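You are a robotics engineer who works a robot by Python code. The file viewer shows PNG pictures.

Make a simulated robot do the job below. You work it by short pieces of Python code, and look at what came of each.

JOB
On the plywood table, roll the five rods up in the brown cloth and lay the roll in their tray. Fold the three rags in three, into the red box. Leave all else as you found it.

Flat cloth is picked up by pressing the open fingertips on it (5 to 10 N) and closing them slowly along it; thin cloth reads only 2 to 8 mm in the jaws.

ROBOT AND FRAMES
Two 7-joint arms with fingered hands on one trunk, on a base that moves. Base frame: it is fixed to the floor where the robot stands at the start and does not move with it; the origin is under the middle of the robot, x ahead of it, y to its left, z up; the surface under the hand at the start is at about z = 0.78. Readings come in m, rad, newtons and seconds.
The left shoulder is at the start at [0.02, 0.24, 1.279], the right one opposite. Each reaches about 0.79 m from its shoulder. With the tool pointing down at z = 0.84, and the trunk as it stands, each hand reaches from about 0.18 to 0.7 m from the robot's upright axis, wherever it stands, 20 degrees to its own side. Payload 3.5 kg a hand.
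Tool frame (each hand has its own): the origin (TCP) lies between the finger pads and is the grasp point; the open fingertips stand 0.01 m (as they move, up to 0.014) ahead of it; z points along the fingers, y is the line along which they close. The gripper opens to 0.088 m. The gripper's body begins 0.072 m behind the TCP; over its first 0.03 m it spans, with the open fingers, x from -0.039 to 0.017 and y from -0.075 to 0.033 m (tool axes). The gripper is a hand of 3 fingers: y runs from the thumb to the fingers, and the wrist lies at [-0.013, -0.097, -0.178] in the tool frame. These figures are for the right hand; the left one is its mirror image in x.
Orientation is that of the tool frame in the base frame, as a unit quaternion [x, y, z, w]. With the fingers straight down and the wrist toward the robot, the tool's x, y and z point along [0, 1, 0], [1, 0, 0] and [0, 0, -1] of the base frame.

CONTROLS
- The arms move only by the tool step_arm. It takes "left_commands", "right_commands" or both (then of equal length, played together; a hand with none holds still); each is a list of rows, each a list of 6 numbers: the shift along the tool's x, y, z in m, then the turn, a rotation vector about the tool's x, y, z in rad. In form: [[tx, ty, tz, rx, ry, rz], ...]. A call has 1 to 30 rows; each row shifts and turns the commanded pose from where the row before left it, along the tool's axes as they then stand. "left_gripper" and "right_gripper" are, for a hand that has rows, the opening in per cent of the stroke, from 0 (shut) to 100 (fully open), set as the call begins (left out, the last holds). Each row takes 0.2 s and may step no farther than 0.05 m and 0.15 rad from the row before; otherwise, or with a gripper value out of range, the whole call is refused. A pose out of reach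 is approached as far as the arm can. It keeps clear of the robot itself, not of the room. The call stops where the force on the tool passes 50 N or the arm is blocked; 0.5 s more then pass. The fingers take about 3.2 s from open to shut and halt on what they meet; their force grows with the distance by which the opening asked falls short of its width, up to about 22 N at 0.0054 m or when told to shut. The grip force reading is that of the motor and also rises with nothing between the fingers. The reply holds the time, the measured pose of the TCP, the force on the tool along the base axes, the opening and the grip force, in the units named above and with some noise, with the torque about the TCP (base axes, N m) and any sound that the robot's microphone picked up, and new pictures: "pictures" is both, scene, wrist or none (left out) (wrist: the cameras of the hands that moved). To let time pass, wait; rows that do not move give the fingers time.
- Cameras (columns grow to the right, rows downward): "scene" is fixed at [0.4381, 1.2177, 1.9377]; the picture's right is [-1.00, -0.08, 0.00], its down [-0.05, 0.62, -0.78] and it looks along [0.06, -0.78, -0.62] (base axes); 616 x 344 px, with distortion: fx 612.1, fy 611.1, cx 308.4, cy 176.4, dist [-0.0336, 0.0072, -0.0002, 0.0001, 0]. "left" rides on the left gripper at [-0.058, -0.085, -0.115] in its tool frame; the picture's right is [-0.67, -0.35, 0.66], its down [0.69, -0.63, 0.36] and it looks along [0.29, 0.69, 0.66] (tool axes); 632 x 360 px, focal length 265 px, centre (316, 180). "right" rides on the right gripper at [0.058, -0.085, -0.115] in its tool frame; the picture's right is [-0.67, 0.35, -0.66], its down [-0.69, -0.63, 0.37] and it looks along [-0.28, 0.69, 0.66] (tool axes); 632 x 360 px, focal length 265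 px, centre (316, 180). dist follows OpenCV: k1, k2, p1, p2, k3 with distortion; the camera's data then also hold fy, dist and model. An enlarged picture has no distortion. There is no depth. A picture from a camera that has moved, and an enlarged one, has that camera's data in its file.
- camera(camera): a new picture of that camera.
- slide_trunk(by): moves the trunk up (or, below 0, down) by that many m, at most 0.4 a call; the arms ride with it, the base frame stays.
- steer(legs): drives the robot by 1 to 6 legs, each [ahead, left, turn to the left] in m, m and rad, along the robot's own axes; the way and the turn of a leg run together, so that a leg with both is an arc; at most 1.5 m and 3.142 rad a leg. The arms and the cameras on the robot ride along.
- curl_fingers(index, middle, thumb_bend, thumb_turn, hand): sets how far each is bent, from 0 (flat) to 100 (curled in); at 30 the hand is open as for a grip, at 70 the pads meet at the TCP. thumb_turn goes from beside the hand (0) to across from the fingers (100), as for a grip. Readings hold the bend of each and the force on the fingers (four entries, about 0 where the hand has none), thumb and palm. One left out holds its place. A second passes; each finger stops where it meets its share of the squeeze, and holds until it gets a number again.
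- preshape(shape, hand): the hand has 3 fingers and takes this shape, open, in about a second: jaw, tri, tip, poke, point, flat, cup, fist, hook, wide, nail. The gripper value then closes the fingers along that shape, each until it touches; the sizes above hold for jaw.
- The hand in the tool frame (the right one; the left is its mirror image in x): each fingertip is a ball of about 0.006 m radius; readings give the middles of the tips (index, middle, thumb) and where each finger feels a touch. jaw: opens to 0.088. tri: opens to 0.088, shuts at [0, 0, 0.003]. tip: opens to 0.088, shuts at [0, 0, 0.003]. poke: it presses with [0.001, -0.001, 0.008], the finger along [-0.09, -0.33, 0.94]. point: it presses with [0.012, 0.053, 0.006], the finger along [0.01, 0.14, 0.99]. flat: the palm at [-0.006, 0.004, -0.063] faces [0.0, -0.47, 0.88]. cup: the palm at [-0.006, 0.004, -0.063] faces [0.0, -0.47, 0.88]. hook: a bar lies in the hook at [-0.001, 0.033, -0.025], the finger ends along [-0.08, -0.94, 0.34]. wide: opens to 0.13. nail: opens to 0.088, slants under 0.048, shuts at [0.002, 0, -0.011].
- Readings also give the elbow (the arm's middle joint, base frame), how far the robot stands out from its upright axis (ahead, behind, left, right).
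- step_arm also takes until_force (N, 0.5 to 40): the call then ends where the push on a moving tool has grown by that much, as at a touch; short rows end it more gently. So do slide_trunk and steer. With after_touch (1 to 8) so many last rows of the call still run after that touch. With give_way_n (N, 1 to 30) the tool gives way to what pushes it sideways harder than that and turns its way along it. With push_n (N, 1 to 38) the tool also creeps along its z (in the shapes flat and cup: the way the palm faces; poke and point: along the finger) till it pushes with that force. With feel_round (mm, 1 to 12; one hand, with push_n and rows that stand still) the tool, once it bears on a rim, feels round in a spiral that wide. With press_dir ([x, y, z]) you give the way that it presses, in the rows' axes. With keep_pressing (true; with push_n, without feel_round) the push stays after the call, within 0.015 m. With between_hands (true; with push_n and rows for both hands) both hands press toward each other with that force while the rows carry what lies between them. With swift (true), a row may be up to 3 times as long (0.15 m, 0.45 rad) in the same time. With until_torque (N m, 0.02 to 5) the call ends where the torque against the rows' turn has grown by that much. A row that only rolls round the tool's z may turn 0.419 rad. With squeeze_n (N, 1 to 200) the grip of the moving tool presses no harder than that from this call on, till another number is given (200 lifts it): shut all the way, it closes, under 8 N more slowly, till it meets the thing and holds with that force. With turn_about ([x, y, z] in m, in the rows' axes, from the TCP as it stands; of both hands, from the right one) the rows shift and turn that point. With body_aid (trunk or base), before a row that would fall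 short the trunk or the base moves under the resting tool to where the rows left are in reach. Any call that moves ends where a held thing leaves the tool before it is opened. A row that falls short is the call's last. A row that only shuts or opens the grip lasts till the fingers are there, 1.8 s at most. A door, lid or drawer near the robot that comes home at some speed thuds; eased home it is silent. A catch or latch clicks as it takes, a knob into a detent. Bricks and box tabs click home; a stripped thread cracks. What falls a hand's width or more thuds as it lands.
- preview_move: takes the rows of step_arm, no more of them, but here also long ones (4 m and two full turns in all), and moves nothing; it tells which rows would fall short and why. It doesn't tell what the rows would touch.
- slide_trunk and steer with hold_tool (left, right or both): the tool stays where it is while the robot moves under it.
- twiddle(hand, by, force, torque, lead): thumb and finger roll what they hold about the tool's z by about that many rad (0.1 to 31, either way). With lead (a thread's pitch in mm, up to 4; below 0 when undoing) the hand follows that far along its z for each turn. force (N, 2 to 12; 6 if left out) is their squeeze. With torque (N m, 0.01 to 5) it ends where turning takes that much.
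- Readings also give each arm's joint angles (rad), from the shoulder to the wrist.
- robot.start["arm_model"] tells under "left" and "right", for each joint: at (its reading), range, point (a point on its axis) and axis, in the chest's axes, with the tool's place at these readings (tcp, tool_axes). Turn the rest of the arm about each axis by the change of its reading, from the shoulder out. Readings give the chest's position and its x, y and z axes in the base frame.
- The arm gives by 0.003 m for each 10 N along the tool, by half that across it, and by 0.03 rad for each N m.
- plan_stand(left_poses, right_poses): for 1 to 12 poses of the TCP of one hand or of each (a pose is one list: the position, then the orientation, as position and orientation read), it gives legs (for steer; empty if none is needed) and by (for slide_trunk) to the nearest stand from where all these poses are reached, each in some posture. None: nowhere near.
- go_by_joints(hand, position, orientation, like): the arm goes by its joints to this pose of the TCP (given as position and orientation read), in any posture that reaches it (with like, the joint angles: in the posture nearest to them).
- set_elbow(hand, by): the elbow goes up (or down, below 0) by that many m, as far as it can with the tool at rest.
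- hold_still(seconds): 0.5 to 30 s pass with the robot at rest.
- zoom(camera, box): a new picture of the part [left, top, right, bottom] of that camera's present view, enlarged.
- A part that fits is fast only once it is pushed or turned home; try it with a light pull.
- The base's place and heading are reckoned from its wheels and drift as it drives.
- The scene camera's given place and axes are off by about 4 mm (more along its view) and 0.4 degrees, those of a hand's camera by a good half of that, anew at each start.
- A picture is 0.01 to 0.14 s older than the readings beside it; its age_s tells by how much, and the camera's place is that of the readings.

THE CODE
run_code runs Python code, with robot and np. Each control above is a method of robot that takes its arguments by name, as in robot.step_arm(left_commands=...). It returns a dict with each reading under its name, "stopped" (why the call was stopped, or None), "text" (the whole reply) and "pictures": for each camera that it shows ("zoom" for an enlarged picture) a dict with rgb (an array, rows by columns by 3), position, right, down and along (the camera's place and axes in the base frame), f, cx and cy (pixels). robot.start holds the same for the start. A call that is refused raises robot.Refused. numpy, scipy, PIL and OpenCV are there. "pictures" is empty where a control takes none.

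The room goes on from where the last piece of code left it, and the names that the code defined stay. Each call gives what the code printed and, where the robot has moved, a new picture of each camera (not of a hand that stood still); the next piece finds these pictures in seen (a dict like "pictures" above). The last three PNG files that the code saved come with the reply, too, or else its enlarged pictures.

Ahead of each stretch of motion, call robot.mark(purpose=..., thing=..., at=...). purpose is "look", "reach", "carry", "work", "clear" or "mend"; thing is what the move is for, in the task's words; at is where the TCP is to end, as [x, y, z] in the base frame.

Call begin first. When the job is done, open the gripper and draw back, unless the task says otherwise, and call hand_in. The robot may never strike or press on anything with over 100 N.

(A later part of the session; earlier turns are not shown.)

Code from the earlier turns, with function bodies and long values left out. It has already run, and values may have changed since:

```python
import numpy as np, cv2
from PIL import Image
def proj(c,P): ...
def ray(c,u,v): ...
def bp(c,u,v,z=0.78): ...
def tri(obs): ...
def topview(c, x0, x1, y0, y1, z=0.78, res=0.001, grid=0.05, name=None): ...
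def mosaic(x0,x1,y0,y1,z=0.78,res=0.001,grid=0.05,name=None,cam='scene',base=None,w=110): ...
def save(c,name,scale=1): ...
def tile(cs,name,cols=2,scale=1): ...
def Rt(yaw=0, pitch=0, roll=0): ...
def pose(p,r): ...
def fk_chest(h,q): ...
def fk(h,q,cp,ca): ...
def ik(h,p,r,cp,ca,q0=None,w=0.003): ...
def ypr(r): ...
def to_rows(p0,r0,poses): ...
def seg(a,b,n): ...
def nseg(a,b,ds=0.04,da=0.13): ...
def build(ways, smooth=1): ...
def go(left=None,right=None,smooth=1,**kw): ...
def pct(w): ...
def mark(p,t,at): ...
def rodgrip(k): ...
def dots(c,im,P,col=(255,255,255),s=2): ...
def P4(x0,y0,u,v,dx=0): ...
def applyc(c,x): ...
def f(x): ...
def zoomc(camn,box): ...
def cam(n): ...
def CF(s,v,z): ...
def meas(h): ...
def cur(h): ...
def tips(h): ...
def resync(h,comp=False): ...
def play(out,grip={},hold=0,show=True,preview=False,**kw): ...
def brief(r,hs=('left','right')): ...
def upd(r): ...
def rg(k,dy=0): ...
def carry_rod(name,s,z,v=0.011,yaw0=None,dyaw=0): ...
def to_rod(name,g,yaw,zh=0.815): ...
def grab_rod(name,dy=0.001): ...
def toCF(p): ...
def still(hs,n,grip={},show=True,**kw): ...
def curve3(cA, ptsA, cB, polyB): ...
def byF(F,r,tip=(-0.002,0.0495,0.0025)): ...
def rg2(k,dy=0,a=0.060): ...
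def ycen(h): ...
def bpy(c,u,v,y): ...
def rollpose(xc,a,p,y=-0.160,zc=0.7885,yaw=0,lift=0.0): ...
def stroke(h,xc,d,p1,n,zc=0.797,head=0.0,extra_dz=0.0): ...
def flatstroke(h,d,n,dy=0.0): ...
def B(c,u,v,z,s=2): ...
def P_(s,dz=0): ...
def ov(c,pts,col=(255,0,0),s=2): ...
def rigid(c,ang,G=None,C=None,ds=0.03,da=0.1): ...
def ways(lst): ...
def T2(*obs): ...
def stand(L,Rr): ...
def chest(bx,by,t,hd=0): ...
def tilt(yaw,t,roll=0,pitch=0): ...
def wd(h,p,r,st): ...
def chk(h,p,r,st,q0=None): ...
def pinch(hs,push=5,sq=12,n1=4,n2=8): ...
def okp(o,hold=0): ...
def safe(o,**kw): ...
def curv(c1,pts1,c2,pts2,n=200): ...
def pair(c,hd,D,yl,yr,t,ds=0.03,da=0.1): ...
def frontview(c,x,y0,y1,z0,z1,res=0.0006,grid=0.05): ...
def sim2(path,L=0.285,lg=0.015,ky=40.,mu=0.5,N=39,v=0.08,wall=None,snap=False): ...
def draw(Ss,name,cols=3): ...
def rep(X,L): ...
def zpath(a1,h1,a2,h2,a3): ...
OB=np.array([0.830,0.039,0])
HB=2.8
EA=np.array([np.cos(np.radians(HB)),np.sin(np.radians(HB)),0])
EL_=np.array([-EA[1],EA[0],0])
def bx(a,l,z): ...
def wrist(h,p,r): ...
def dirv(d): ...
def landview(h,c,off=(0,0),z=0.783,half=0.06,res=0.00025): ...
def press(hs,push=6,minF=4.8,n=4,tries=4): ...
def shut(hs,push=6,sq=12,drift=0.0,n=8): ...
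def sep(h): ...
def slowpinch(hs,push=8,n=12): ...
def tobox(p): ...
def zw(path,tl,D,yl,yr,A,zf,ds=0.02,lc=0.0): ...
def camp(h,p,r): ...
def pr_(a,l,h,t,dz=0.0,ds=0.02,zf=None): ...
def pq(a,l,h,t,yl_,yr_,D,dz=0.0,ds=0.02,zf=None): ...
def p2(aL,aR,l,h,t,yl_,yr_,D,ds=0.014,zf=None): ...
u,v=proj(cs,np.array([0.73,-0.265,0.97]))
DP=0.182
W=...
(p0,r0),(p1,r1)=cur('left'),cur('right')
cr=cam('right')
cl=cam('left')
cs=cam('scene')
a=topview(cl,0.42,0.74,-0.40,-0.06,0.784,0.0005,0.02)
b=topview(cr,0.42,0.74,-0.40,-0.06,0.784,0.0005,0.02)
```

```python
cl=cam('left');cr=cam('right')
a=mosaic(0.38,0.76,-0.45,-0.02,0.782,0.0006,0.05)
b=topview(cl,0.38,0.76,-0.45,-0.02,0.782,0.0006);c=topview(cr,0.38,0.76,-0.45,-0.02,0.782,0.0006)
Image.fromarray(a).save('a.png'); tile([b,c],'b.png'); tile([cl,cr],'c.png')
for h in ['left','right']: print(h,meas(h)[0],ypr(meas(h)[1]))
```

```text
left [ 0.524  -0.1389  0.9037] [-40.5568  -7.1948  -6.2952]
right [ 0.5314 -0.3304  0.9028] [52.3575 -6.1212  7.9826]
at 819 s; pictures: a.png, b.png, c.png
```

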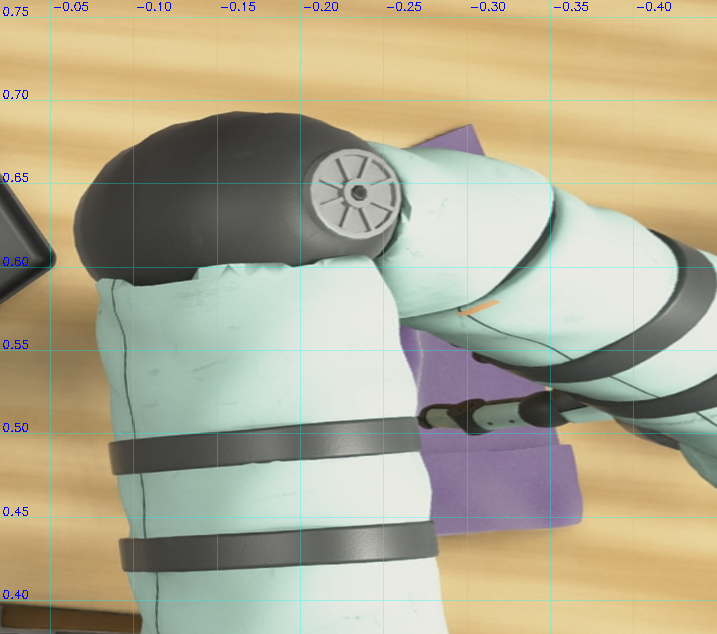

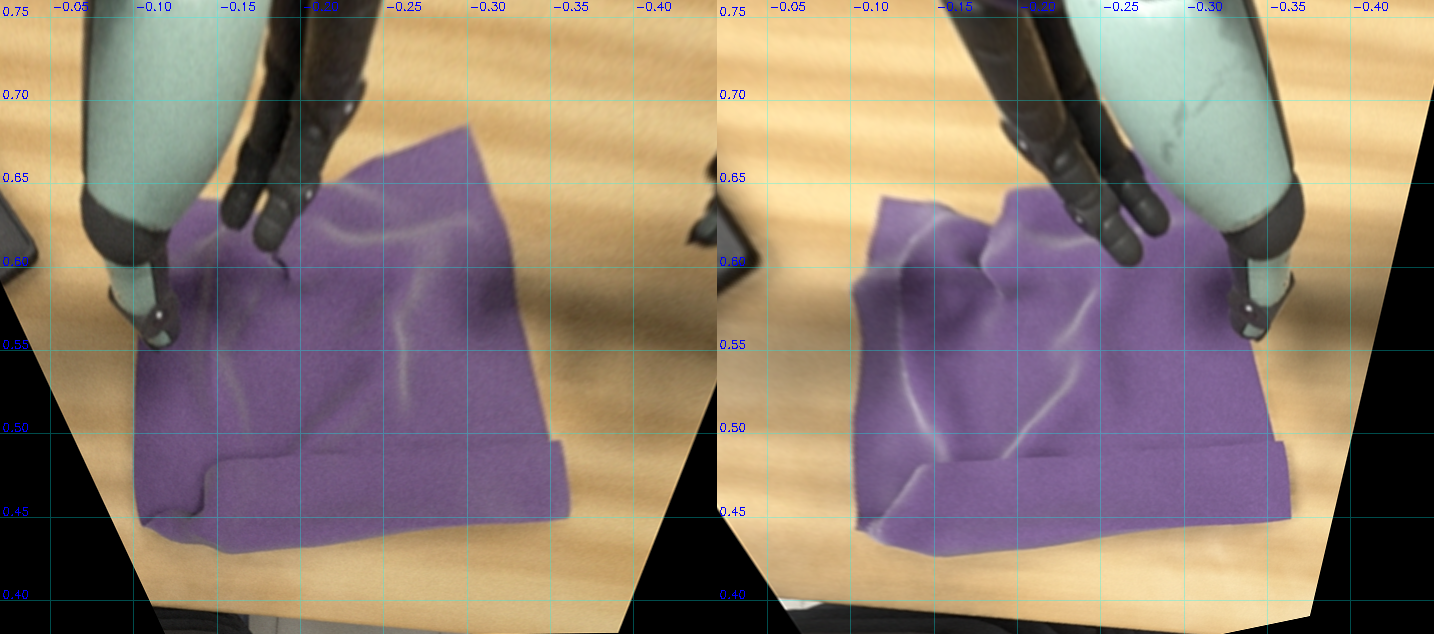

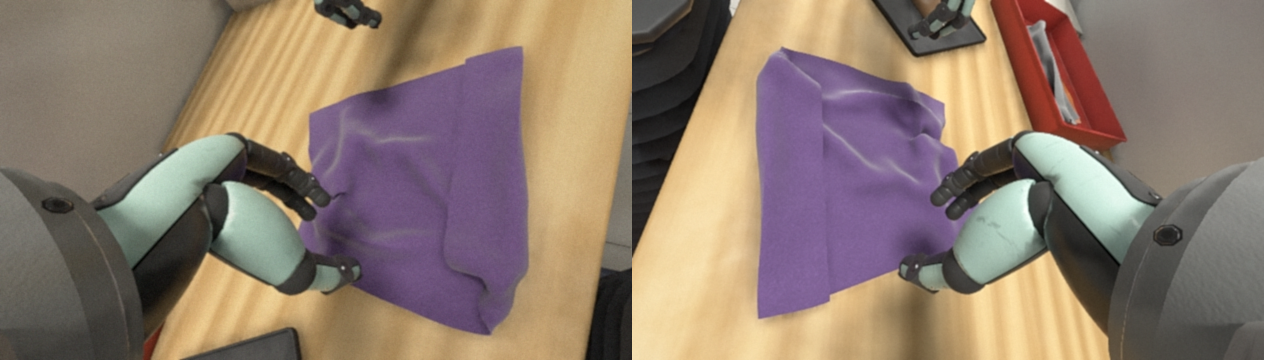

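```python
def zat(h,c,P,w):
    u,v=proj(c,np.array(P)); H,W=c['rgb'].shape[:2]; hh=w*H/W
    u0=np.clip(u-w/2,0,W-w-1); v0=np.clip(v-hh/2,0,H-hh-1)
    return zoomc(h,[u0,v0,u0+w,v0+hh])
z1=zat('right',cr,[0.60,-0.16,0.785],130); z2=zat('left',cl,[0.58,-0.16,0.785],260)
tile([z1,z2],'a.png')
b=topview(z1,0.52,0.70,-0.26,-0.07,0.782,0.0003,0.02);c=topview(z2,0.52,0.70,-0.26,-0.07,0.782,0.0003,0.02)
tile([b,c],'b.png'); print(cr['position'],cl['position'])
```

```text
[ 0.4553 -0.3628  1.0329] [ 0.4421 -0.128   1.0335]
at 819 s; pictures: a.png, b.png
```

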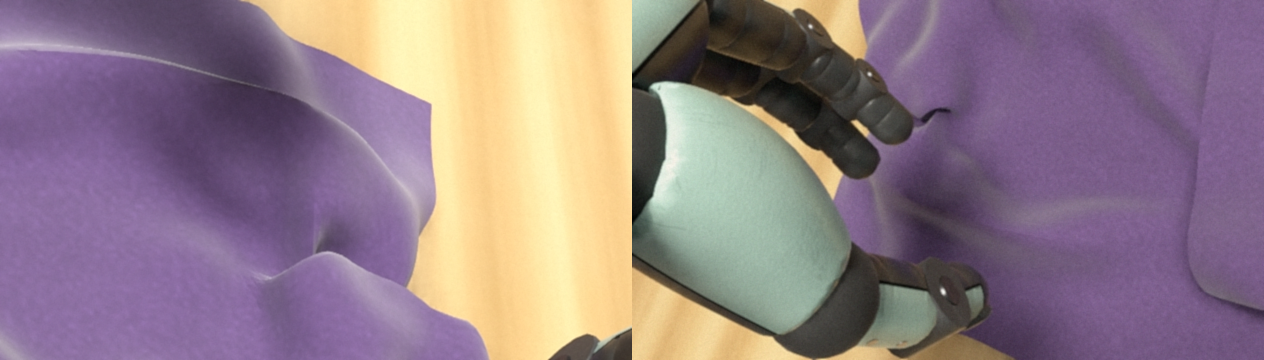

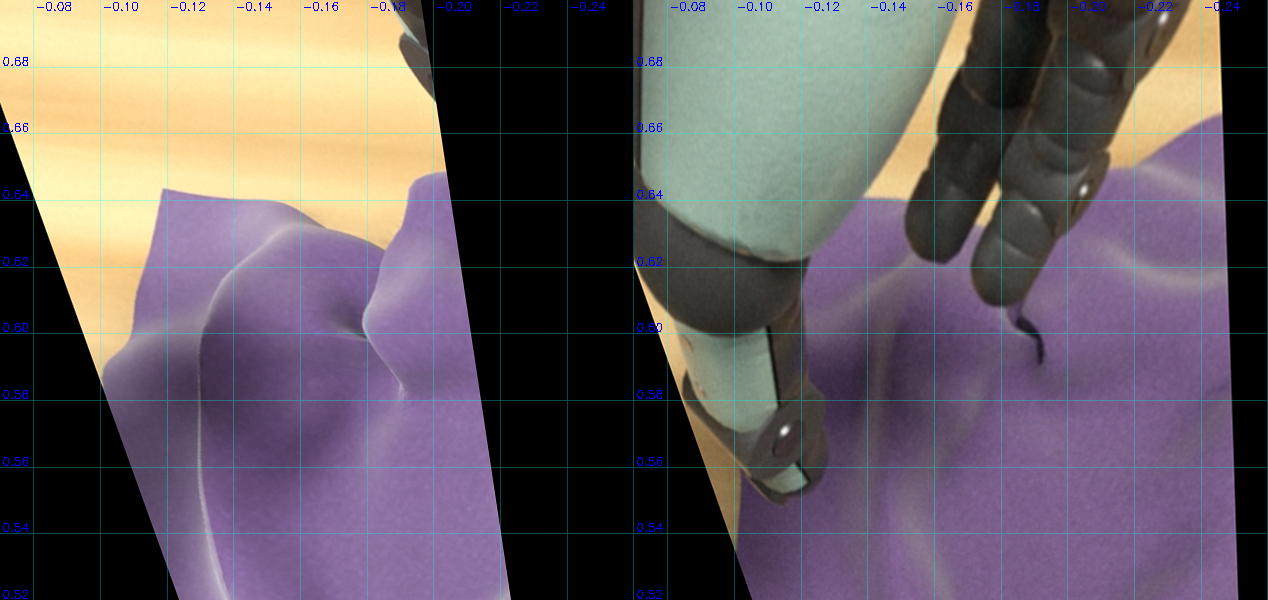

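```python
PL=np.array([0.608,-0.134]);PR=np.array([0.646,-0.288]); YL,YR=-33,46
resync('left');resync('right')
W={'left':[(np.r_[PL-[0.012,0],0.85],Rt(YL,0),0.03,0.1),(np.r_[PL,0.818],Rt(YL,0.7),0.02,0.1)],
   'right':[(np.r_[PR-[0.018,0.006],0.85],Rt(YR,0),0.03,0.1),(np.r_[PR,0.818],Rt(YR,0.7),0.02,0.1)]}
o=build(W); mark('reach','purple rag',np.r_[PL,0.818])
r=safe(o,grip={'left':pct(0.037),'right':pct(0.037)})
cl=cam('left');cr=cam('right')
tile([landview('left',cl),landview('right',cr),landview('left',cr),landview('right',cl)],'a.png')
print(tips('left').round(4),tips('right').round(4))
```

```text
6 rows; every row is in reach
  err left [-1.3  0.4 -0.2]
  err right [-1.2 -0.9 -0.1]
t 820.9 stopped None
  left [ 0.6067 -0.1336  0.8178] ypr [-33.    0.3  -0.3] F [1.6, -0.2, 1.0] gap 0.0352 gf 0.0 ff [0.0, 0.0, 0.0, 0.0, 0.1, 0.0] elb [0.565, 0.216, 1.022]
  right [ 0.6448 -0.2889  0.8179] ypr [46.2  0.4  0.2] F [0.6, 0.1, 1.9] gap 0.0352 gf 0.1 ff [0.1, 0.0, 0.1, 0.0, 0.0, 0.0] elb [0.376, -0.567, 1.003]
[[ 0.6245 -0.151   0.814 ]
 [ 0.6317 -0.1395  0.8149]
 [ 0.5855 -0.1195  0.8151]] [[ 0.6573 -0.2692  0.8143]
 [ 0.6677 -0.278   0.8148]
 [ 0.6283 -0.3067  0.8141]]
at 821 s; pictures: scene, right, left, a.png
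```

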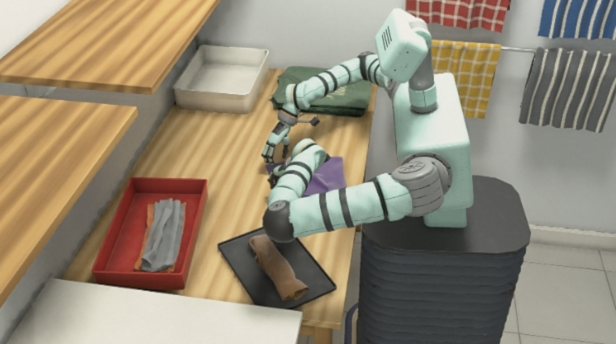

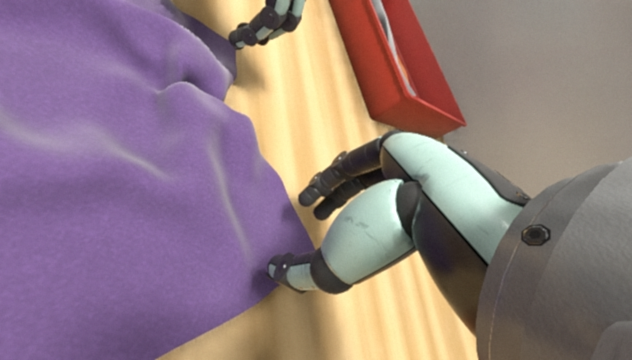

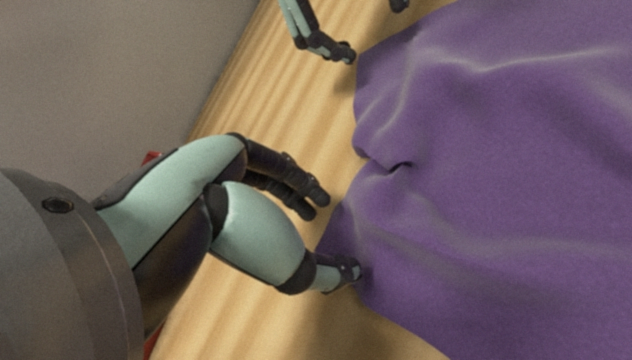

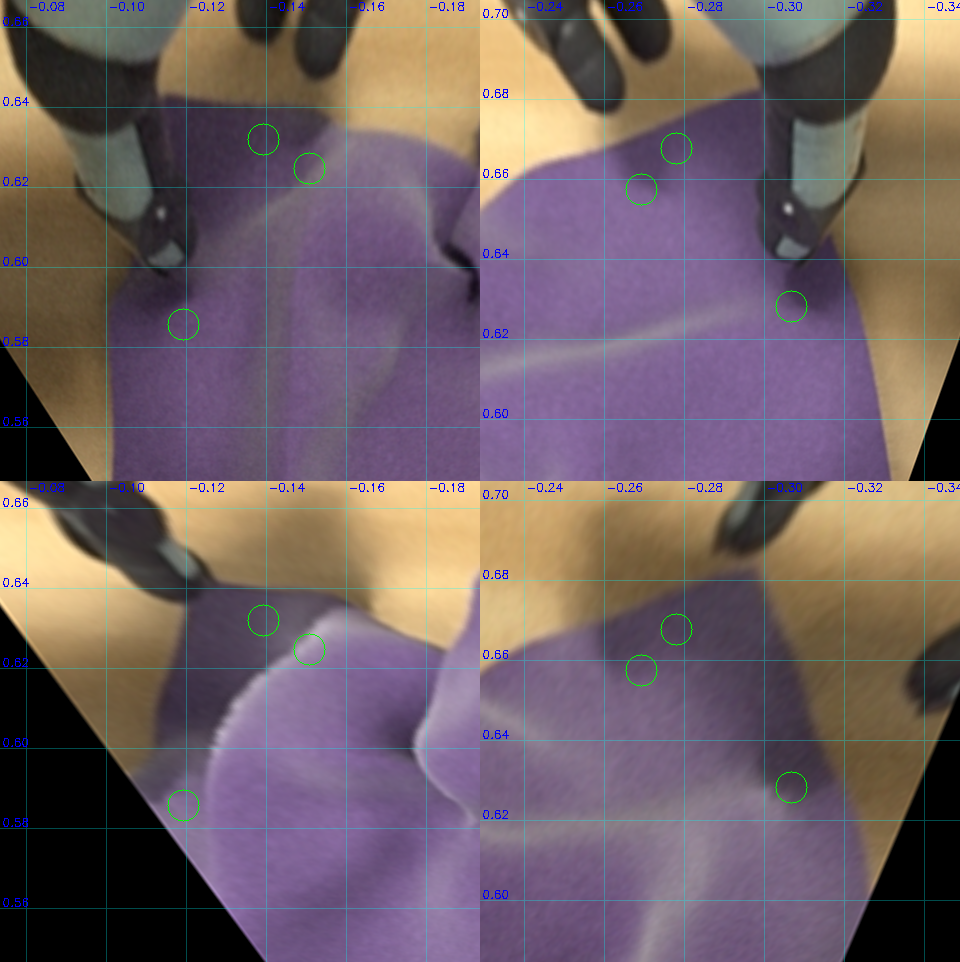

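```python
PL=np.array([0.6075,-0.1325]);PR=np.array([0.646,-0.2875])
W={'left':[(np.r_[PL,0.7912],Rt(YL,0.8),0.01,0.1)],'right':[(np.r_[PR,0.7912],Rt(YR,0.8),0.01,0.1)]}
mark('reach','purple rag',np.r_[PL,0.79]); r=safe(build(W,0))
if not r['stopped']:
    r=slowpinch(['left','right'],push=7.5,n=15)
cl=cam('left');cr=cam('right')
tile([zat('left',cl,meas('left')[0],220),zat('right',cr,meas('right')[0],220)],'a.png')
```

```text
3 rows; every row is in reach
  err left [-1.4  0.1 -0.2]
  err right [-1.5 -0.9  0.7]
t 821.9 stopped None
  left [ 0.6061 -0.1324  0.791 ] ypr [-33.    0.5  -0. ] F [0.6, -0.3, 1.2] gap 0.0352 gf 0.0 ff [0.0, 0.1, 0.0, 0.0, 0.0, 0.0] elb [0.559, 0.217, 1.003]
  right [ 0.6445 -0.2884  0.7919] ypr [46.1  0.8 -0.1] F [0.5, -0.2, -0.1] gap 0.0352 gf 0.0 ff [0.1, 0.0, 0.0, 0.1, 0.1, 0.1] elb [0.371, -0.563, 0.987]
  press 0 [0.79, 0.7907] [5.1, 6.41] [[0.1, 0.1, 0.0, 0.0, 0.1, 0.0], [0.0, 0.0, 0.0, 0.1, 0.0, 0.0]]
  press 1 [0.7903, 0.7907] [8.25, 6.98] [[0.0, 0.0, 0.0, 0.0, 0.0, 0.1], [0.1, 0.0, 0.1, 0.0, 0.0, 0.1]]
t 829.5 stopped None
  left [ 0.6058 -0.1325  0.791 ] ypr [-33.    0.7  -0.4] F [0.06, -0.18, 7.3] gap 0.0 gf 6.4 ff [0.0, 0.0, 0.0, 0.0, 0.1, 0.1] elb [0.559, 0.218, 1.002]
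  right [ 0.644  -0.288   0.7915] ypr [46.1  0.8 -0.2] F [0.39, 0.16, 7.61] gap 0.0 gf 7.0 ff [0.0, 0.0, 0.1, 0.0, 0.1, 0.0] elb [0.372, -0.562, 0.986]
  sep [0.0109, 0.012]
at 829 s; pictures: scene, right, left, a.png
```

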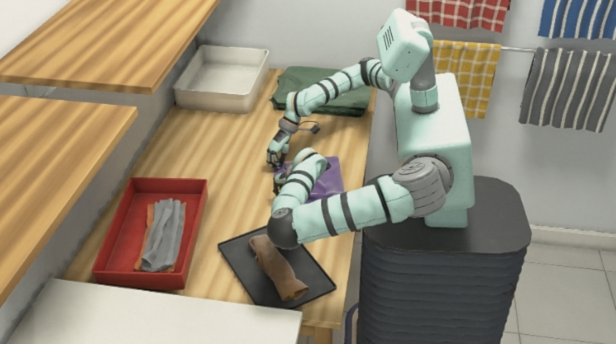

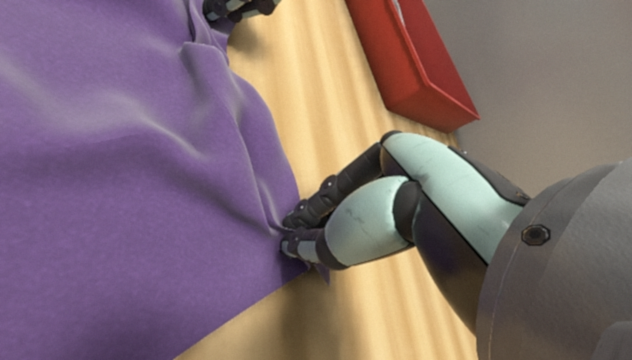

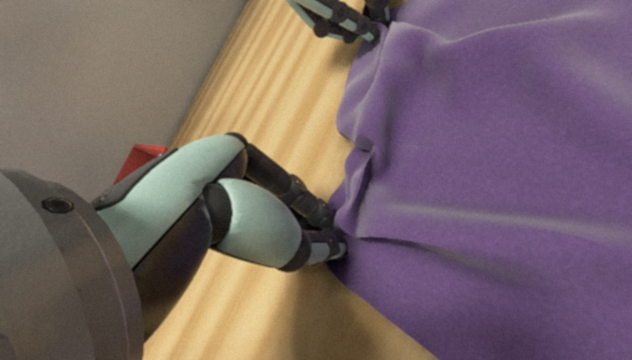

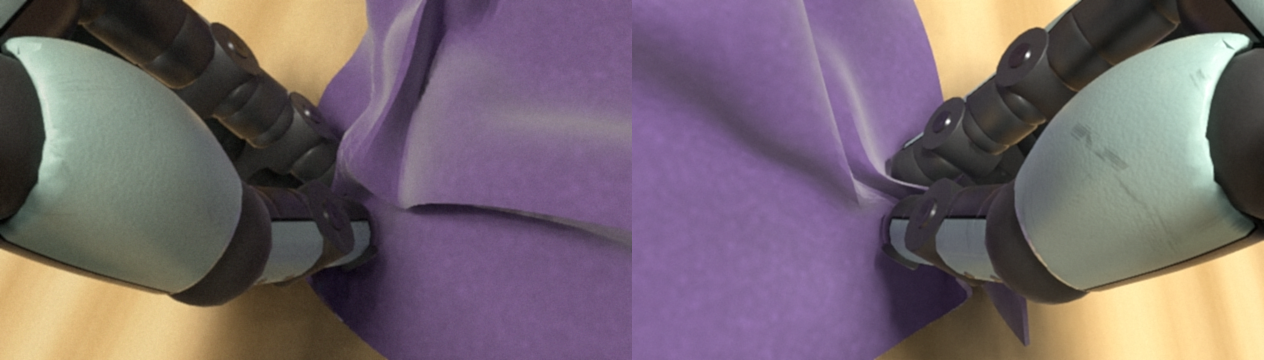

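```python
pl,rl=meas('left');pr,rr=meas('right')
w0={'left':(pl+[0,0.001,0.012],rl,0.008,0.1),'right':(pr+[0,-0.001,0.012],rr,0.008,0.1)}
w1=pair([0.615,-0.212,0.86],6,0.188,-26,27,5,0.014)
o=build(ways([w0,w1])); mark('carry','purple rag',w1['left'][0]); r=safe(o,hold=2)
print([sep(h) for h in ('left','right')])
cl=cam('left');cr=cam('right')
```

```text
7 rows; every row is in reach
  err left [ 0.7  0.1 -1.2]
  err right [ 1.2 -0.4 -0.9]
t 831.4 stopped None
  left [ 0.6059 -0.1184  0.8588] ypr [-20.2   4.5   2.5] F [-0.02, 0.17, -0.61] gap 0.0 gf 7.5 ff [0.0, 0.0, 0.0, 0.0, 0.1, 0.1] elb [0.571, 0.204, 1.041]
  right [ 0.626  -0.3059  0.8591] ypr [33.1  4.3 -2.4] F [0.89, -1.06, -0.48] gap 0.0 gf 7.7 ff [0.1, 0.1, 0.0, 0.0, 0.0, 0.0] elb [0.344, -0.586, 1.039]
[0.0109, 0.012]
at 831 s; pictures: scene, right, left
```

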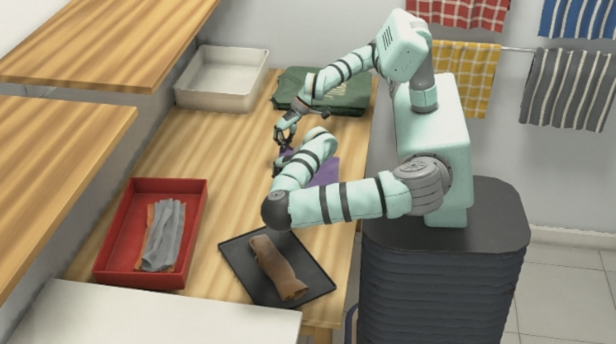

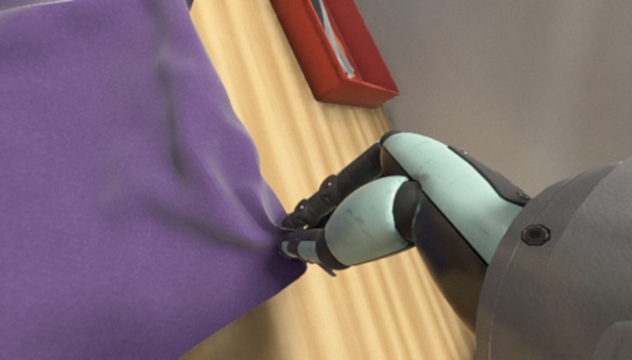

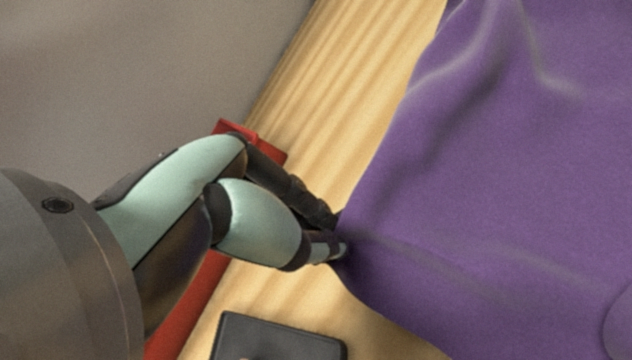

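```python
w1=pair([0.62,-0.208,0.97],4,0.195,-26,27,15,0.022)
w2=pair([0.65,-0.195,1.125],HB,0.198,-26,27,27,0.022)
for h in w2: print(h,wrist(h,*w2[h][:2]).round(3))
o=build(ways([w1,w2])); mark('carry','purple rag',w2['left'][0]); r=safe(o,hold=2)
print([sep(h) for h in ('left','right')])
cl=cam('left');cr=cam('right');cs=cam('scene')
tile([frontview(cl,0.65,-0.40,0.0,0.78,1.16),frontview(cr,0.65,-0.40,0.0,0.78,1.16)],'a.png')
save(zat('scene',cs,[0.65,-0.2,0.95],200),'b.png')
```

```text
left [ 0.489 -0.049  1.247]
right [ 0.505 -0.357  1.247]
14 rows; every row is in reach
  err left [-0.2 -1.3 -0.9]
  err right [ 1.4  0.5 -1.4]
t 834.9 stopped None
  left [ 0.645  -0.0974  1.1241] ypr [-25.9  23.9  12.7] F [-0.09, 0.34, -1.17] gap 0.0 gf 7.6 ff [0.1, 0.0, 0.1, 0.0, 0.0, 0.1] elb [0.559, 0.224, 1.205]
  right [ 0.6562 -0.2934  1.1236] ypr [ 32.5  23.9 -12.8] F [1.06, 0.27, -0.79] gap 0.0 gf 6.9 ff [0.0, 0.1, 0.0, 0.0, 0.0, 0.1] elb [0.349, -0.581, 1.159]
[0.0109, 0.012]
at 836 s; pictures: scene, right, left, a.png, b.png
```

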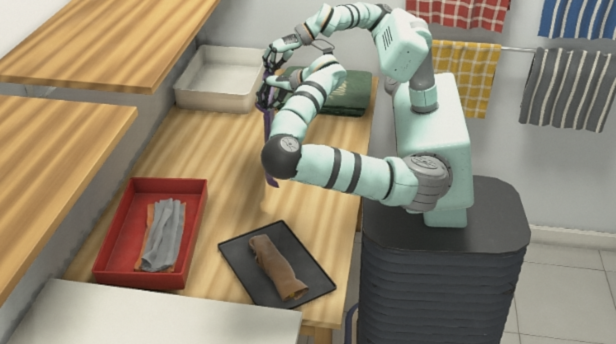

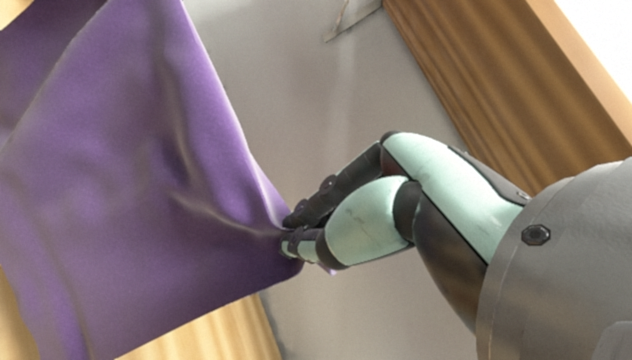

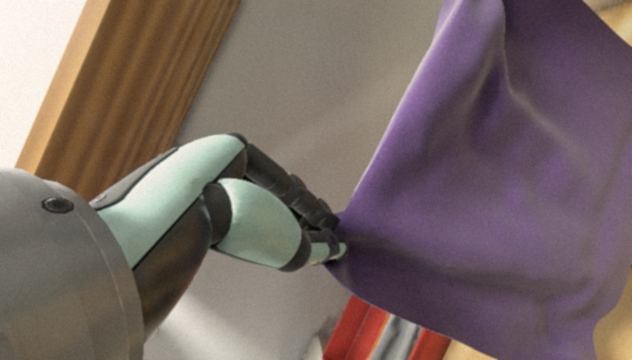

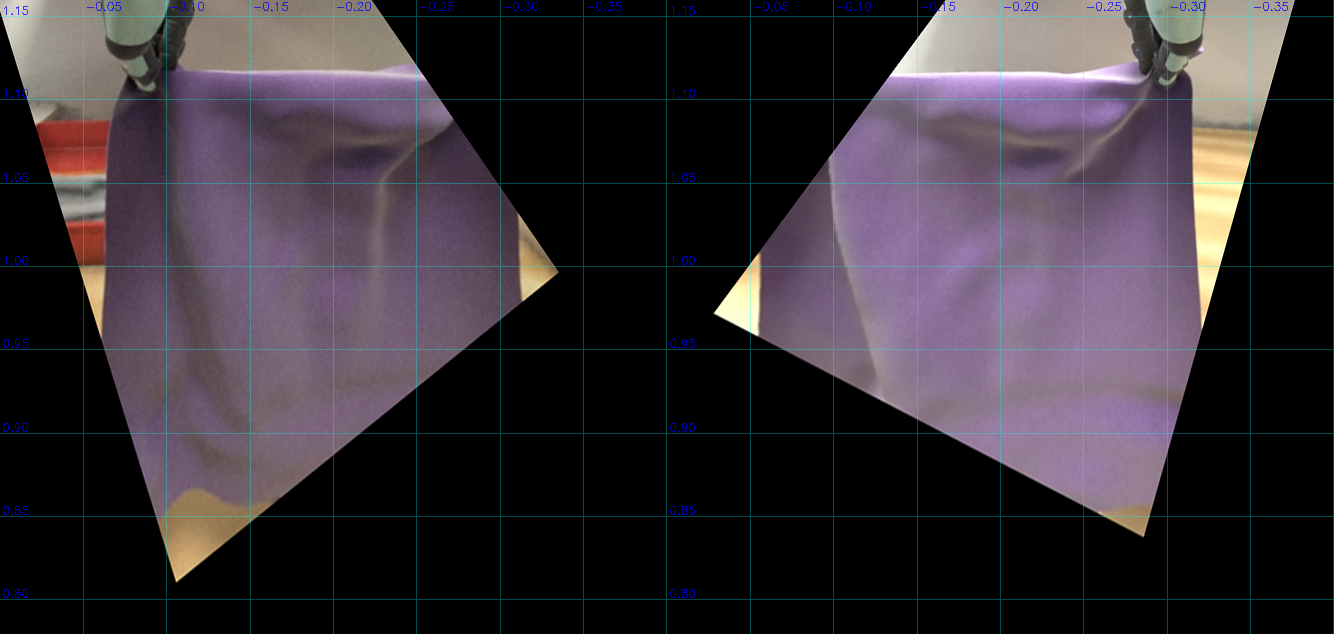

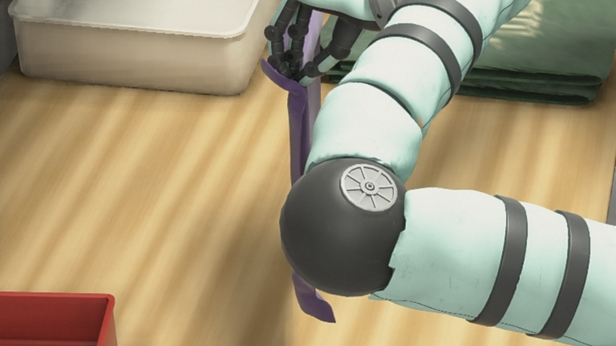

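```python
zs=zat('scene',cs,[0.65,-0.2,0.95],200)
for (u,v) in [(335,322),(305,315),(292,275),(260,60),(303,92)]:
    print((u,v),[bpy(zs,u,v,y).round(3) for y in (-0.06,-0.075,-0.12)])
z2=zat('scene',cs,[0.64,-0.08,0.88],80); save(z2,'a.png')
z3=zat('scene',cs,[0.66,-0.12,1.11],80); save(z3,'b.png')
print(cl['position'],cr['position'])
for nm,c,px in (('l',cl,[(597,325),(625,280),(631,270),(600,345)]),('r',cr,[(0,272),(20,310),(30,340)])):
    for u,v in px:
        d=ray(c,u,v); print(nm,(u,v),[(c['position']+d*(x-c['position'][0])/d[0]).round(3) for x in (0.63,0.64,0.65)])
```

```text
(335, 322) [array([ 0.611, -0.06 ,  0.891]), array([ 0.614, -0.075,  0.879]), array([ 0.62 , -0.12 ,  0.842])]
(305, 315) [array([ 0.638, -0.06 ,  0.897]), array([ 0.64 , -0.075,  0.885]), array([ 0.647, -0.12 ,  0.848])]
(292, 275) [array([ 0.648, -0.06 ,  0.941]), array([ 0.65 , -0.075,  0.929]), array([ 0.658, -0.12 ,  0.894])]
(260, 60) [array([ 0.665, -0.06 ,  1.156]), array([ 0.668, -0.075,  1.147]), array([ 0.676, -0.12 ,  1.119])]
(303, 92) [array([ 0.632, -0.06 ,  1.128]), array([ 0.634, -0.075,  1.118]), array([ 0.641, -0.12 ,  1.09 ])]
[ 0.503  -0.1193  1.1796] [ 0.5131 -0.2883  1.1791]
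l (597, 325) [array([ 0.63 , -0.119,  0.914]), array([ 0.64 , -0.119,  0.893]), array([ 0.65 , -0.119,  0.872])]
l (625, 280) [array([ 0.63 , -0.157,  0.909]), array([ 0.64 , -0.16 ,  0.888]), array([ 0.65 , -0.163,  0.867])]
l (631, 270) [array([ 0.63 , -0.165,  0.908]), array([ 0.64 , -0.169,  0.887]), array([ 0.65 , -0.172,  0.866])]
l (600, 345) [array([ 0.63 , -0.107,  0.901]), array([ 0.64 , -0.106,  0.879]), array([ 0.65 , -0.105,  0.857])]
r (0, 272) [array([ 0.63 , -0.232,  0.917]), array([ 0.64 , -0.227,  0.894]), array([ 0.65 , -0.222,  0.872])]
r (20, 310) [array([ 0.63 , -0.262,  0.925]), array([ 0.64 , -0.26 ,  0.903]), array([ 0.65 , -0.258,  0.881])]
r (30, 340) [array([ 0.63 , -0.283,  0.925]), array([ 0.64 , -0.283,  0.903]), array([ 0.65 , -0.282,  0.882])]
at 838 s; pictures: a.png, b.png
```

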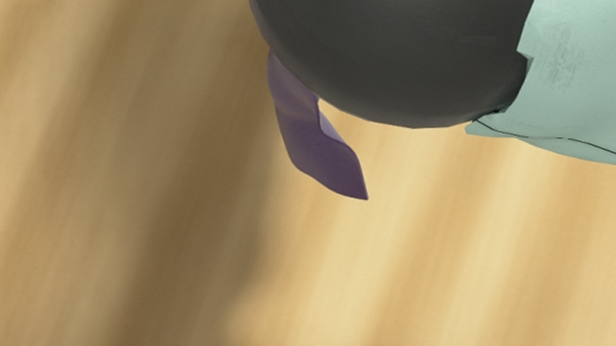

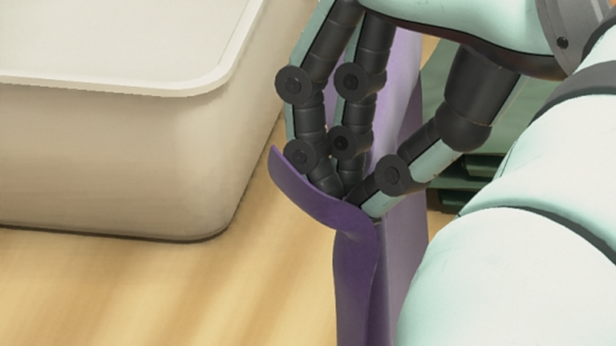

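```python
a=mosaic(0.78,1.08,-0.17,0.27,0.805,0.0006,0.05); Image.fromarray(a).save('a.png')
print(OB,EA,EL_,[bx(x,0,0.8).round(3) for x in (0,0.05,0.1,0.21)])
import time
t0=time.time()
for L,path in [(0.243,[(0,0.255),(0.012,0.231),(0.106,0.155),(-0.028,0.070),(0.056,0.019)]),
               (0.238,[(0,0.25),(0.012,0.226),(0.104,0.152),(-0.028,0.068),(0.054,0.019)])]:
    S=sim2(path,L=L,mu=0.6); print(L,rep(S[-1],L),time.time()-t0)
```

```text
[0.83  0.039 0.   ] [0.9988 0.0488 0.    ] [-0.0488  0.9988  0.    ] [array([0.83 , 0.039, 0.8  ]), array([0.88 , 0.041, 0.8  ]), array([0.93 , 0.044, 0.8  ]), array([1.04 , 0.049, 0.8  ])]
0.243 {'free': np.float64(-0.001), 'f1': (np.float64(0.096), np.float64(0.091)), 'f2': (np.float64(0.185), np.float64(0.005)), 'hand': np.float64(0.056), 'h': np.float64(0.012)} 2.6553797721862793
0.238 {'free': np.float64(-0.001), 'f1': (np.float64(0.094), np.float64(0.089)), 'f2': (np.float64(0.182), np.float64(0.004)), 'hand': np.float64(0.054), 'h': np.float64(0.012)} 5.219324350357056
at 838 s; pictures: a.png
```

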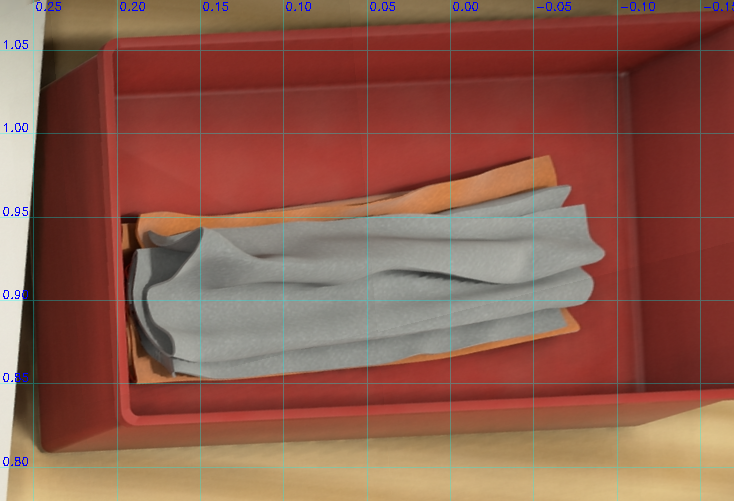

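```python
HP=5.5; DP=0.199; AP=0.053; LP=0.008; ZP=0.808
def pw(a,h,t,l=0.0,yl=-26,yr=27,D=None,ds=0.02,hd=None,dz=0.0):
    w=pair(bx(AP+a,LP+l,ZP+h),HP if hd is None else hd,DP if D is None else D,yl,yr,t,ds)
    return {'left':(w['left'][0]+[0,0,dz/2],)+w['left'][1:],'right':(w['right'][0]-[0,0,dz/2],)+w['right'][1:]}
w1=pair([0.74,-0.08,1.138],4,DP,-26,27,30,0.03)
w2=pw(0,0.338,33,ds=0.024)
o=build(ways([w1,w2]),2)
for h in o: print(h,np.max([wrist(h,p,r)[2] for p,r in o[h]]).round(3),wrist(h,*o[h][-1]).round(3),o[h][-1][0].round(3))
okp(o)
```

```text
left 1.251 [0.703 0.187 1.251] [0.873 0.149 1.146]
right 1.252 [ 0.734 -0.121  1.251] [ 0.892 -0.049  1.146]
14 rows; every row is in reach
at 838 s; pictures: scene
```

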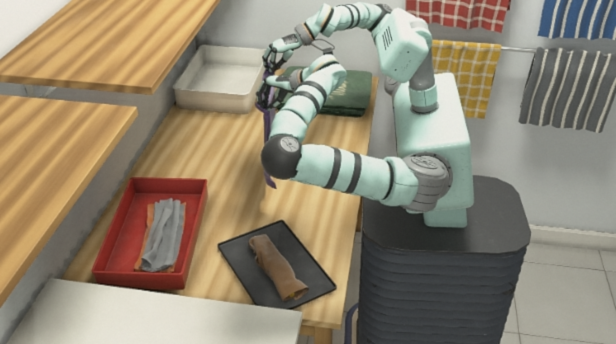

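```python
mark('carry','purple rag',w2['left'][0]); r=play(o,hold=2)
print([sep(h) for h in ('left','right')])
cl=cam('left');cr=cam('right');cs=cam('scene')
zs=zat('scene',cs,[0.88,0.08,0.97],260); save(zs,'a.png',1.5)
zs2=zat('scene',cs,[0.88,0.08,0.87],130); save(zs2,'b.png',1.5)
```

```text
err left [-0.3 -1.3 -0.9]
  err right [ 0.   0.6 -0.7]
t 841.7 stopped None
  left [0.8727 0.1473 1.1451] ypr [-24.6  29.4  16. ] F [1.42, -0.11, -0.47] gap 0.0 gf 6.5 ff [0.0, 0.0, 0.0, 0.0, 0.0, 0.1] elb [0.514, 0.362, 1.122]
  right [ 0.8921 -0.0489  1.1453] ypr [ 36.8  28.9 -16.7] F [1.07, -0.06, -0.96] gap 0.0 gf 7.0 ff [0.0, 0.0, 0.0, 0.1, 0.0, 0.0] elb [0.578, -0.329, 1.126]
[0.0109, 0.012]
at 843 s; pictures: scene, right, left, a.png, b.png
```

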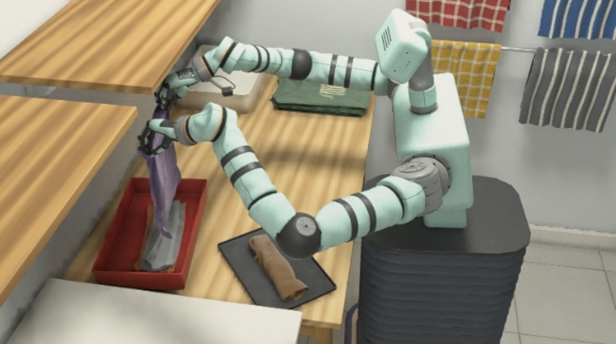

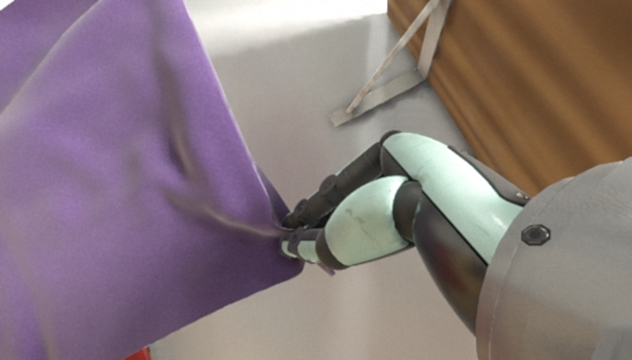

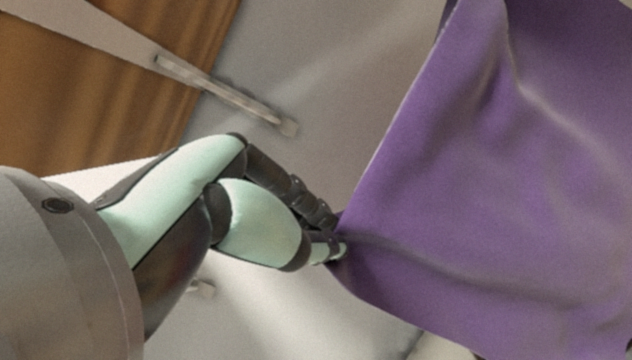

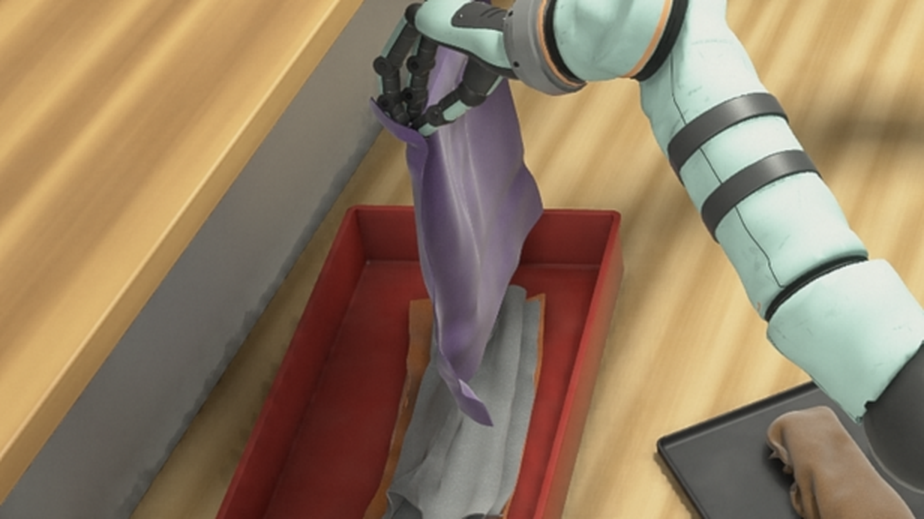

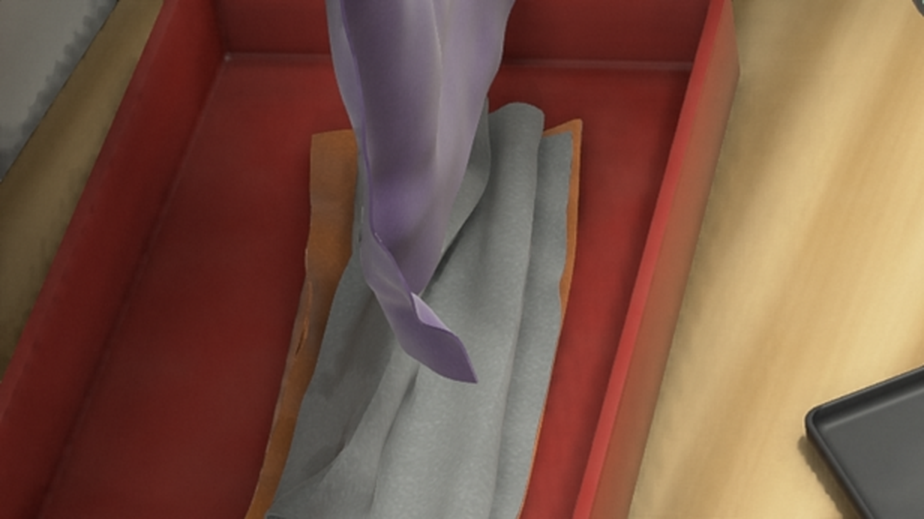

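```python
for y in (0.16,0.17,0.18): print('BL',bpy(zs2,477/1.5,382/1.5,y).round(3),'knee',bpy(zs2,405/1.5,350/1.5,y).round(3))
for y in (-0.065,-0.075,-0.085): print('BR',bpy(zs,543/1.5,210/1.5,y).round(3),'hem',bpy(zs,526/1.5,165/1.5,y).round(3))
tile([frontview(cl,0.875,-0.13,0.23,0.82,1.18),frontview(cr,0.875,-0.13,0.23,0.82,1.18)],'a.png')
```

```text
BL [0.852 0.16  0.889] knee [0.875 0.16  0.903]
BL [0.848 0.17  0.899] knee [0.871 0.17  0.912]
BL [0.844 0.18  0.909] knee [0.867 0.18  0.922]
BR [ 0.869 -0.065  0.901] hem [ 0.877 -0.065  0.944]
BR [ 0.872 -0.075  0.893] hem [ 0.88  -0.075  0.937]
BR [ 0.876 -0.085  0.885] hem [ 0.884 -0.085  0.929]
at 843 s; pictures: a.png
```

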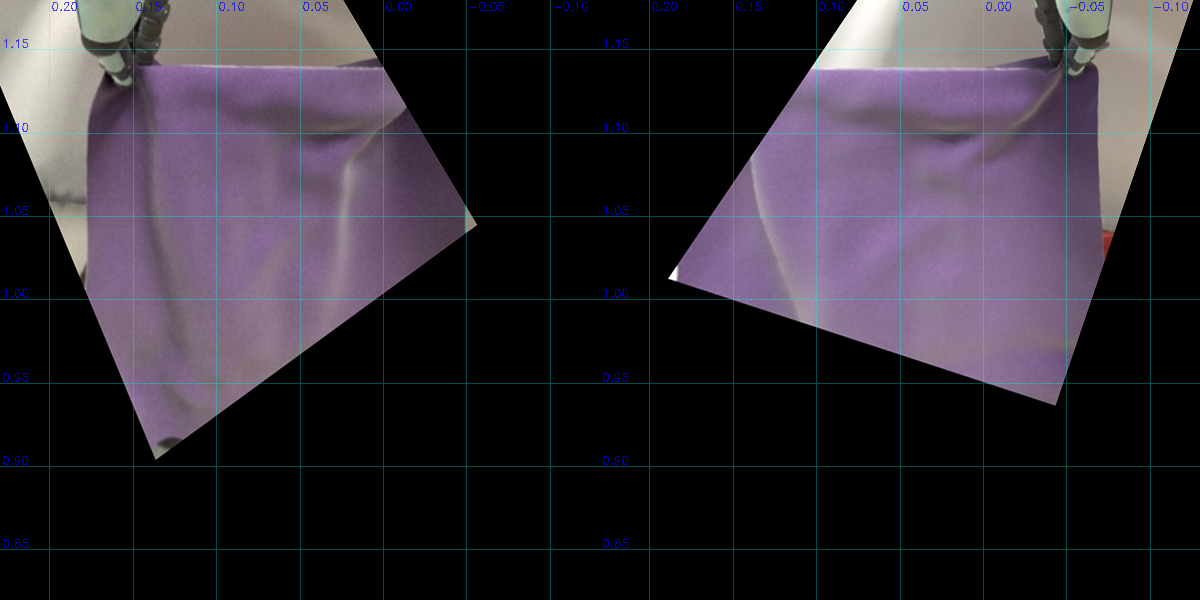

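```python
for L,path in [(0.25,[(0,0.262),(0.012,0.238),(0.106,0.162),(-0.029,0.075),(0.060,0.019)])]:
    S=sim2(path,L=L,mu=0.6); print(L,rep(S[-1],L))
mark('work','purple rag',meas('left')[0]-[0,0,0.088])
r=upd(robot.slide_trunk(by=-0.088)); brief(r); resync('left'); resync('right')
AP=0.039
o=build(ways([pw(0.024,0.246,32,ds=0.01),pw(0.034,0.222,31,ds=0.014),pw(0.106,0.162,29,ds=0.016)]))
if not r['stopped']:
    mark('work','purple rag',o['left'][-1][0]); r=safe(o,hold=1)
print([sep(h) for h in ('left','right')])
cl=cam('left');cr=cam('right');cs=cam('scene')
zs=zat('scene',cs,[0.92,0.08,0.88],190); save(zs,'a.png',1.5)
tile([topview(cl,0.80,1.04,-0.13,0.23,0.805,0.0006),topview(cr,0.80,1.04,-0.13,0.23,0.805,0.0006)],'b.png')
```

```text
0.25 {'free': np.float64(-0.001), 'f1': (np.float64(0.099), np.float64(0.091)), 'f2': (np.float64(0.184), np.float64(0.007)), 'hand': np.float64(0.06), 'h': np.float64(0.011)}
t 844.5 stopped None
  left [0.8703 0.1477 1.0605] ypr [-24.5  29.5  15.8] F [1.5, -1.6, 0.5] gap 0.0 gf 6.9 ff [0.0, 0.0, 0.1, 0.0, 0.1, 0.0] elb [0.55, 0.372, 1.006]
  right [ 0.8904 -0.0492  1.0606] ypr [ 37.   29.  -16.7] F [2.5, 1.1, -1.8] gap 0.0 gf 6.8 ff [0.0, 0.0, 0.1, 0.1, 0.1, 0.0] elb [0.624, -0.315, 0.984]
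10 rows; every row is in reach
  err left [ 1.6 -0.2 -2.9]
  err right [ 1.6 -0.2 -2.9]
t 847.3 stopped None
  left [0.9665 0.1529 0.9671] ypr [-23.9  25.8  13.8] F [-0.3, -0.9, 2.0] gap 0.0 gf 6.8 ff [0.0, 0.0, 0.0, 0.0, 0.1, 0.0] elb [0.579, 0.329, 0.965]
  right [ 0.9856 -0.0452  0.9671] ypr [ 35.6  25.5 -14.3] F [0.1, 1.2, 0.0] gap 0.0 gf 7.1 ff [0.0, 0.1, 0.0, 0.1, 0.1, 0.1] elb [0.624, -0.279, 0.971]
[0.0109, 0.012]
at 848 s; pictures: scene, right, left, a.png, b.png
```

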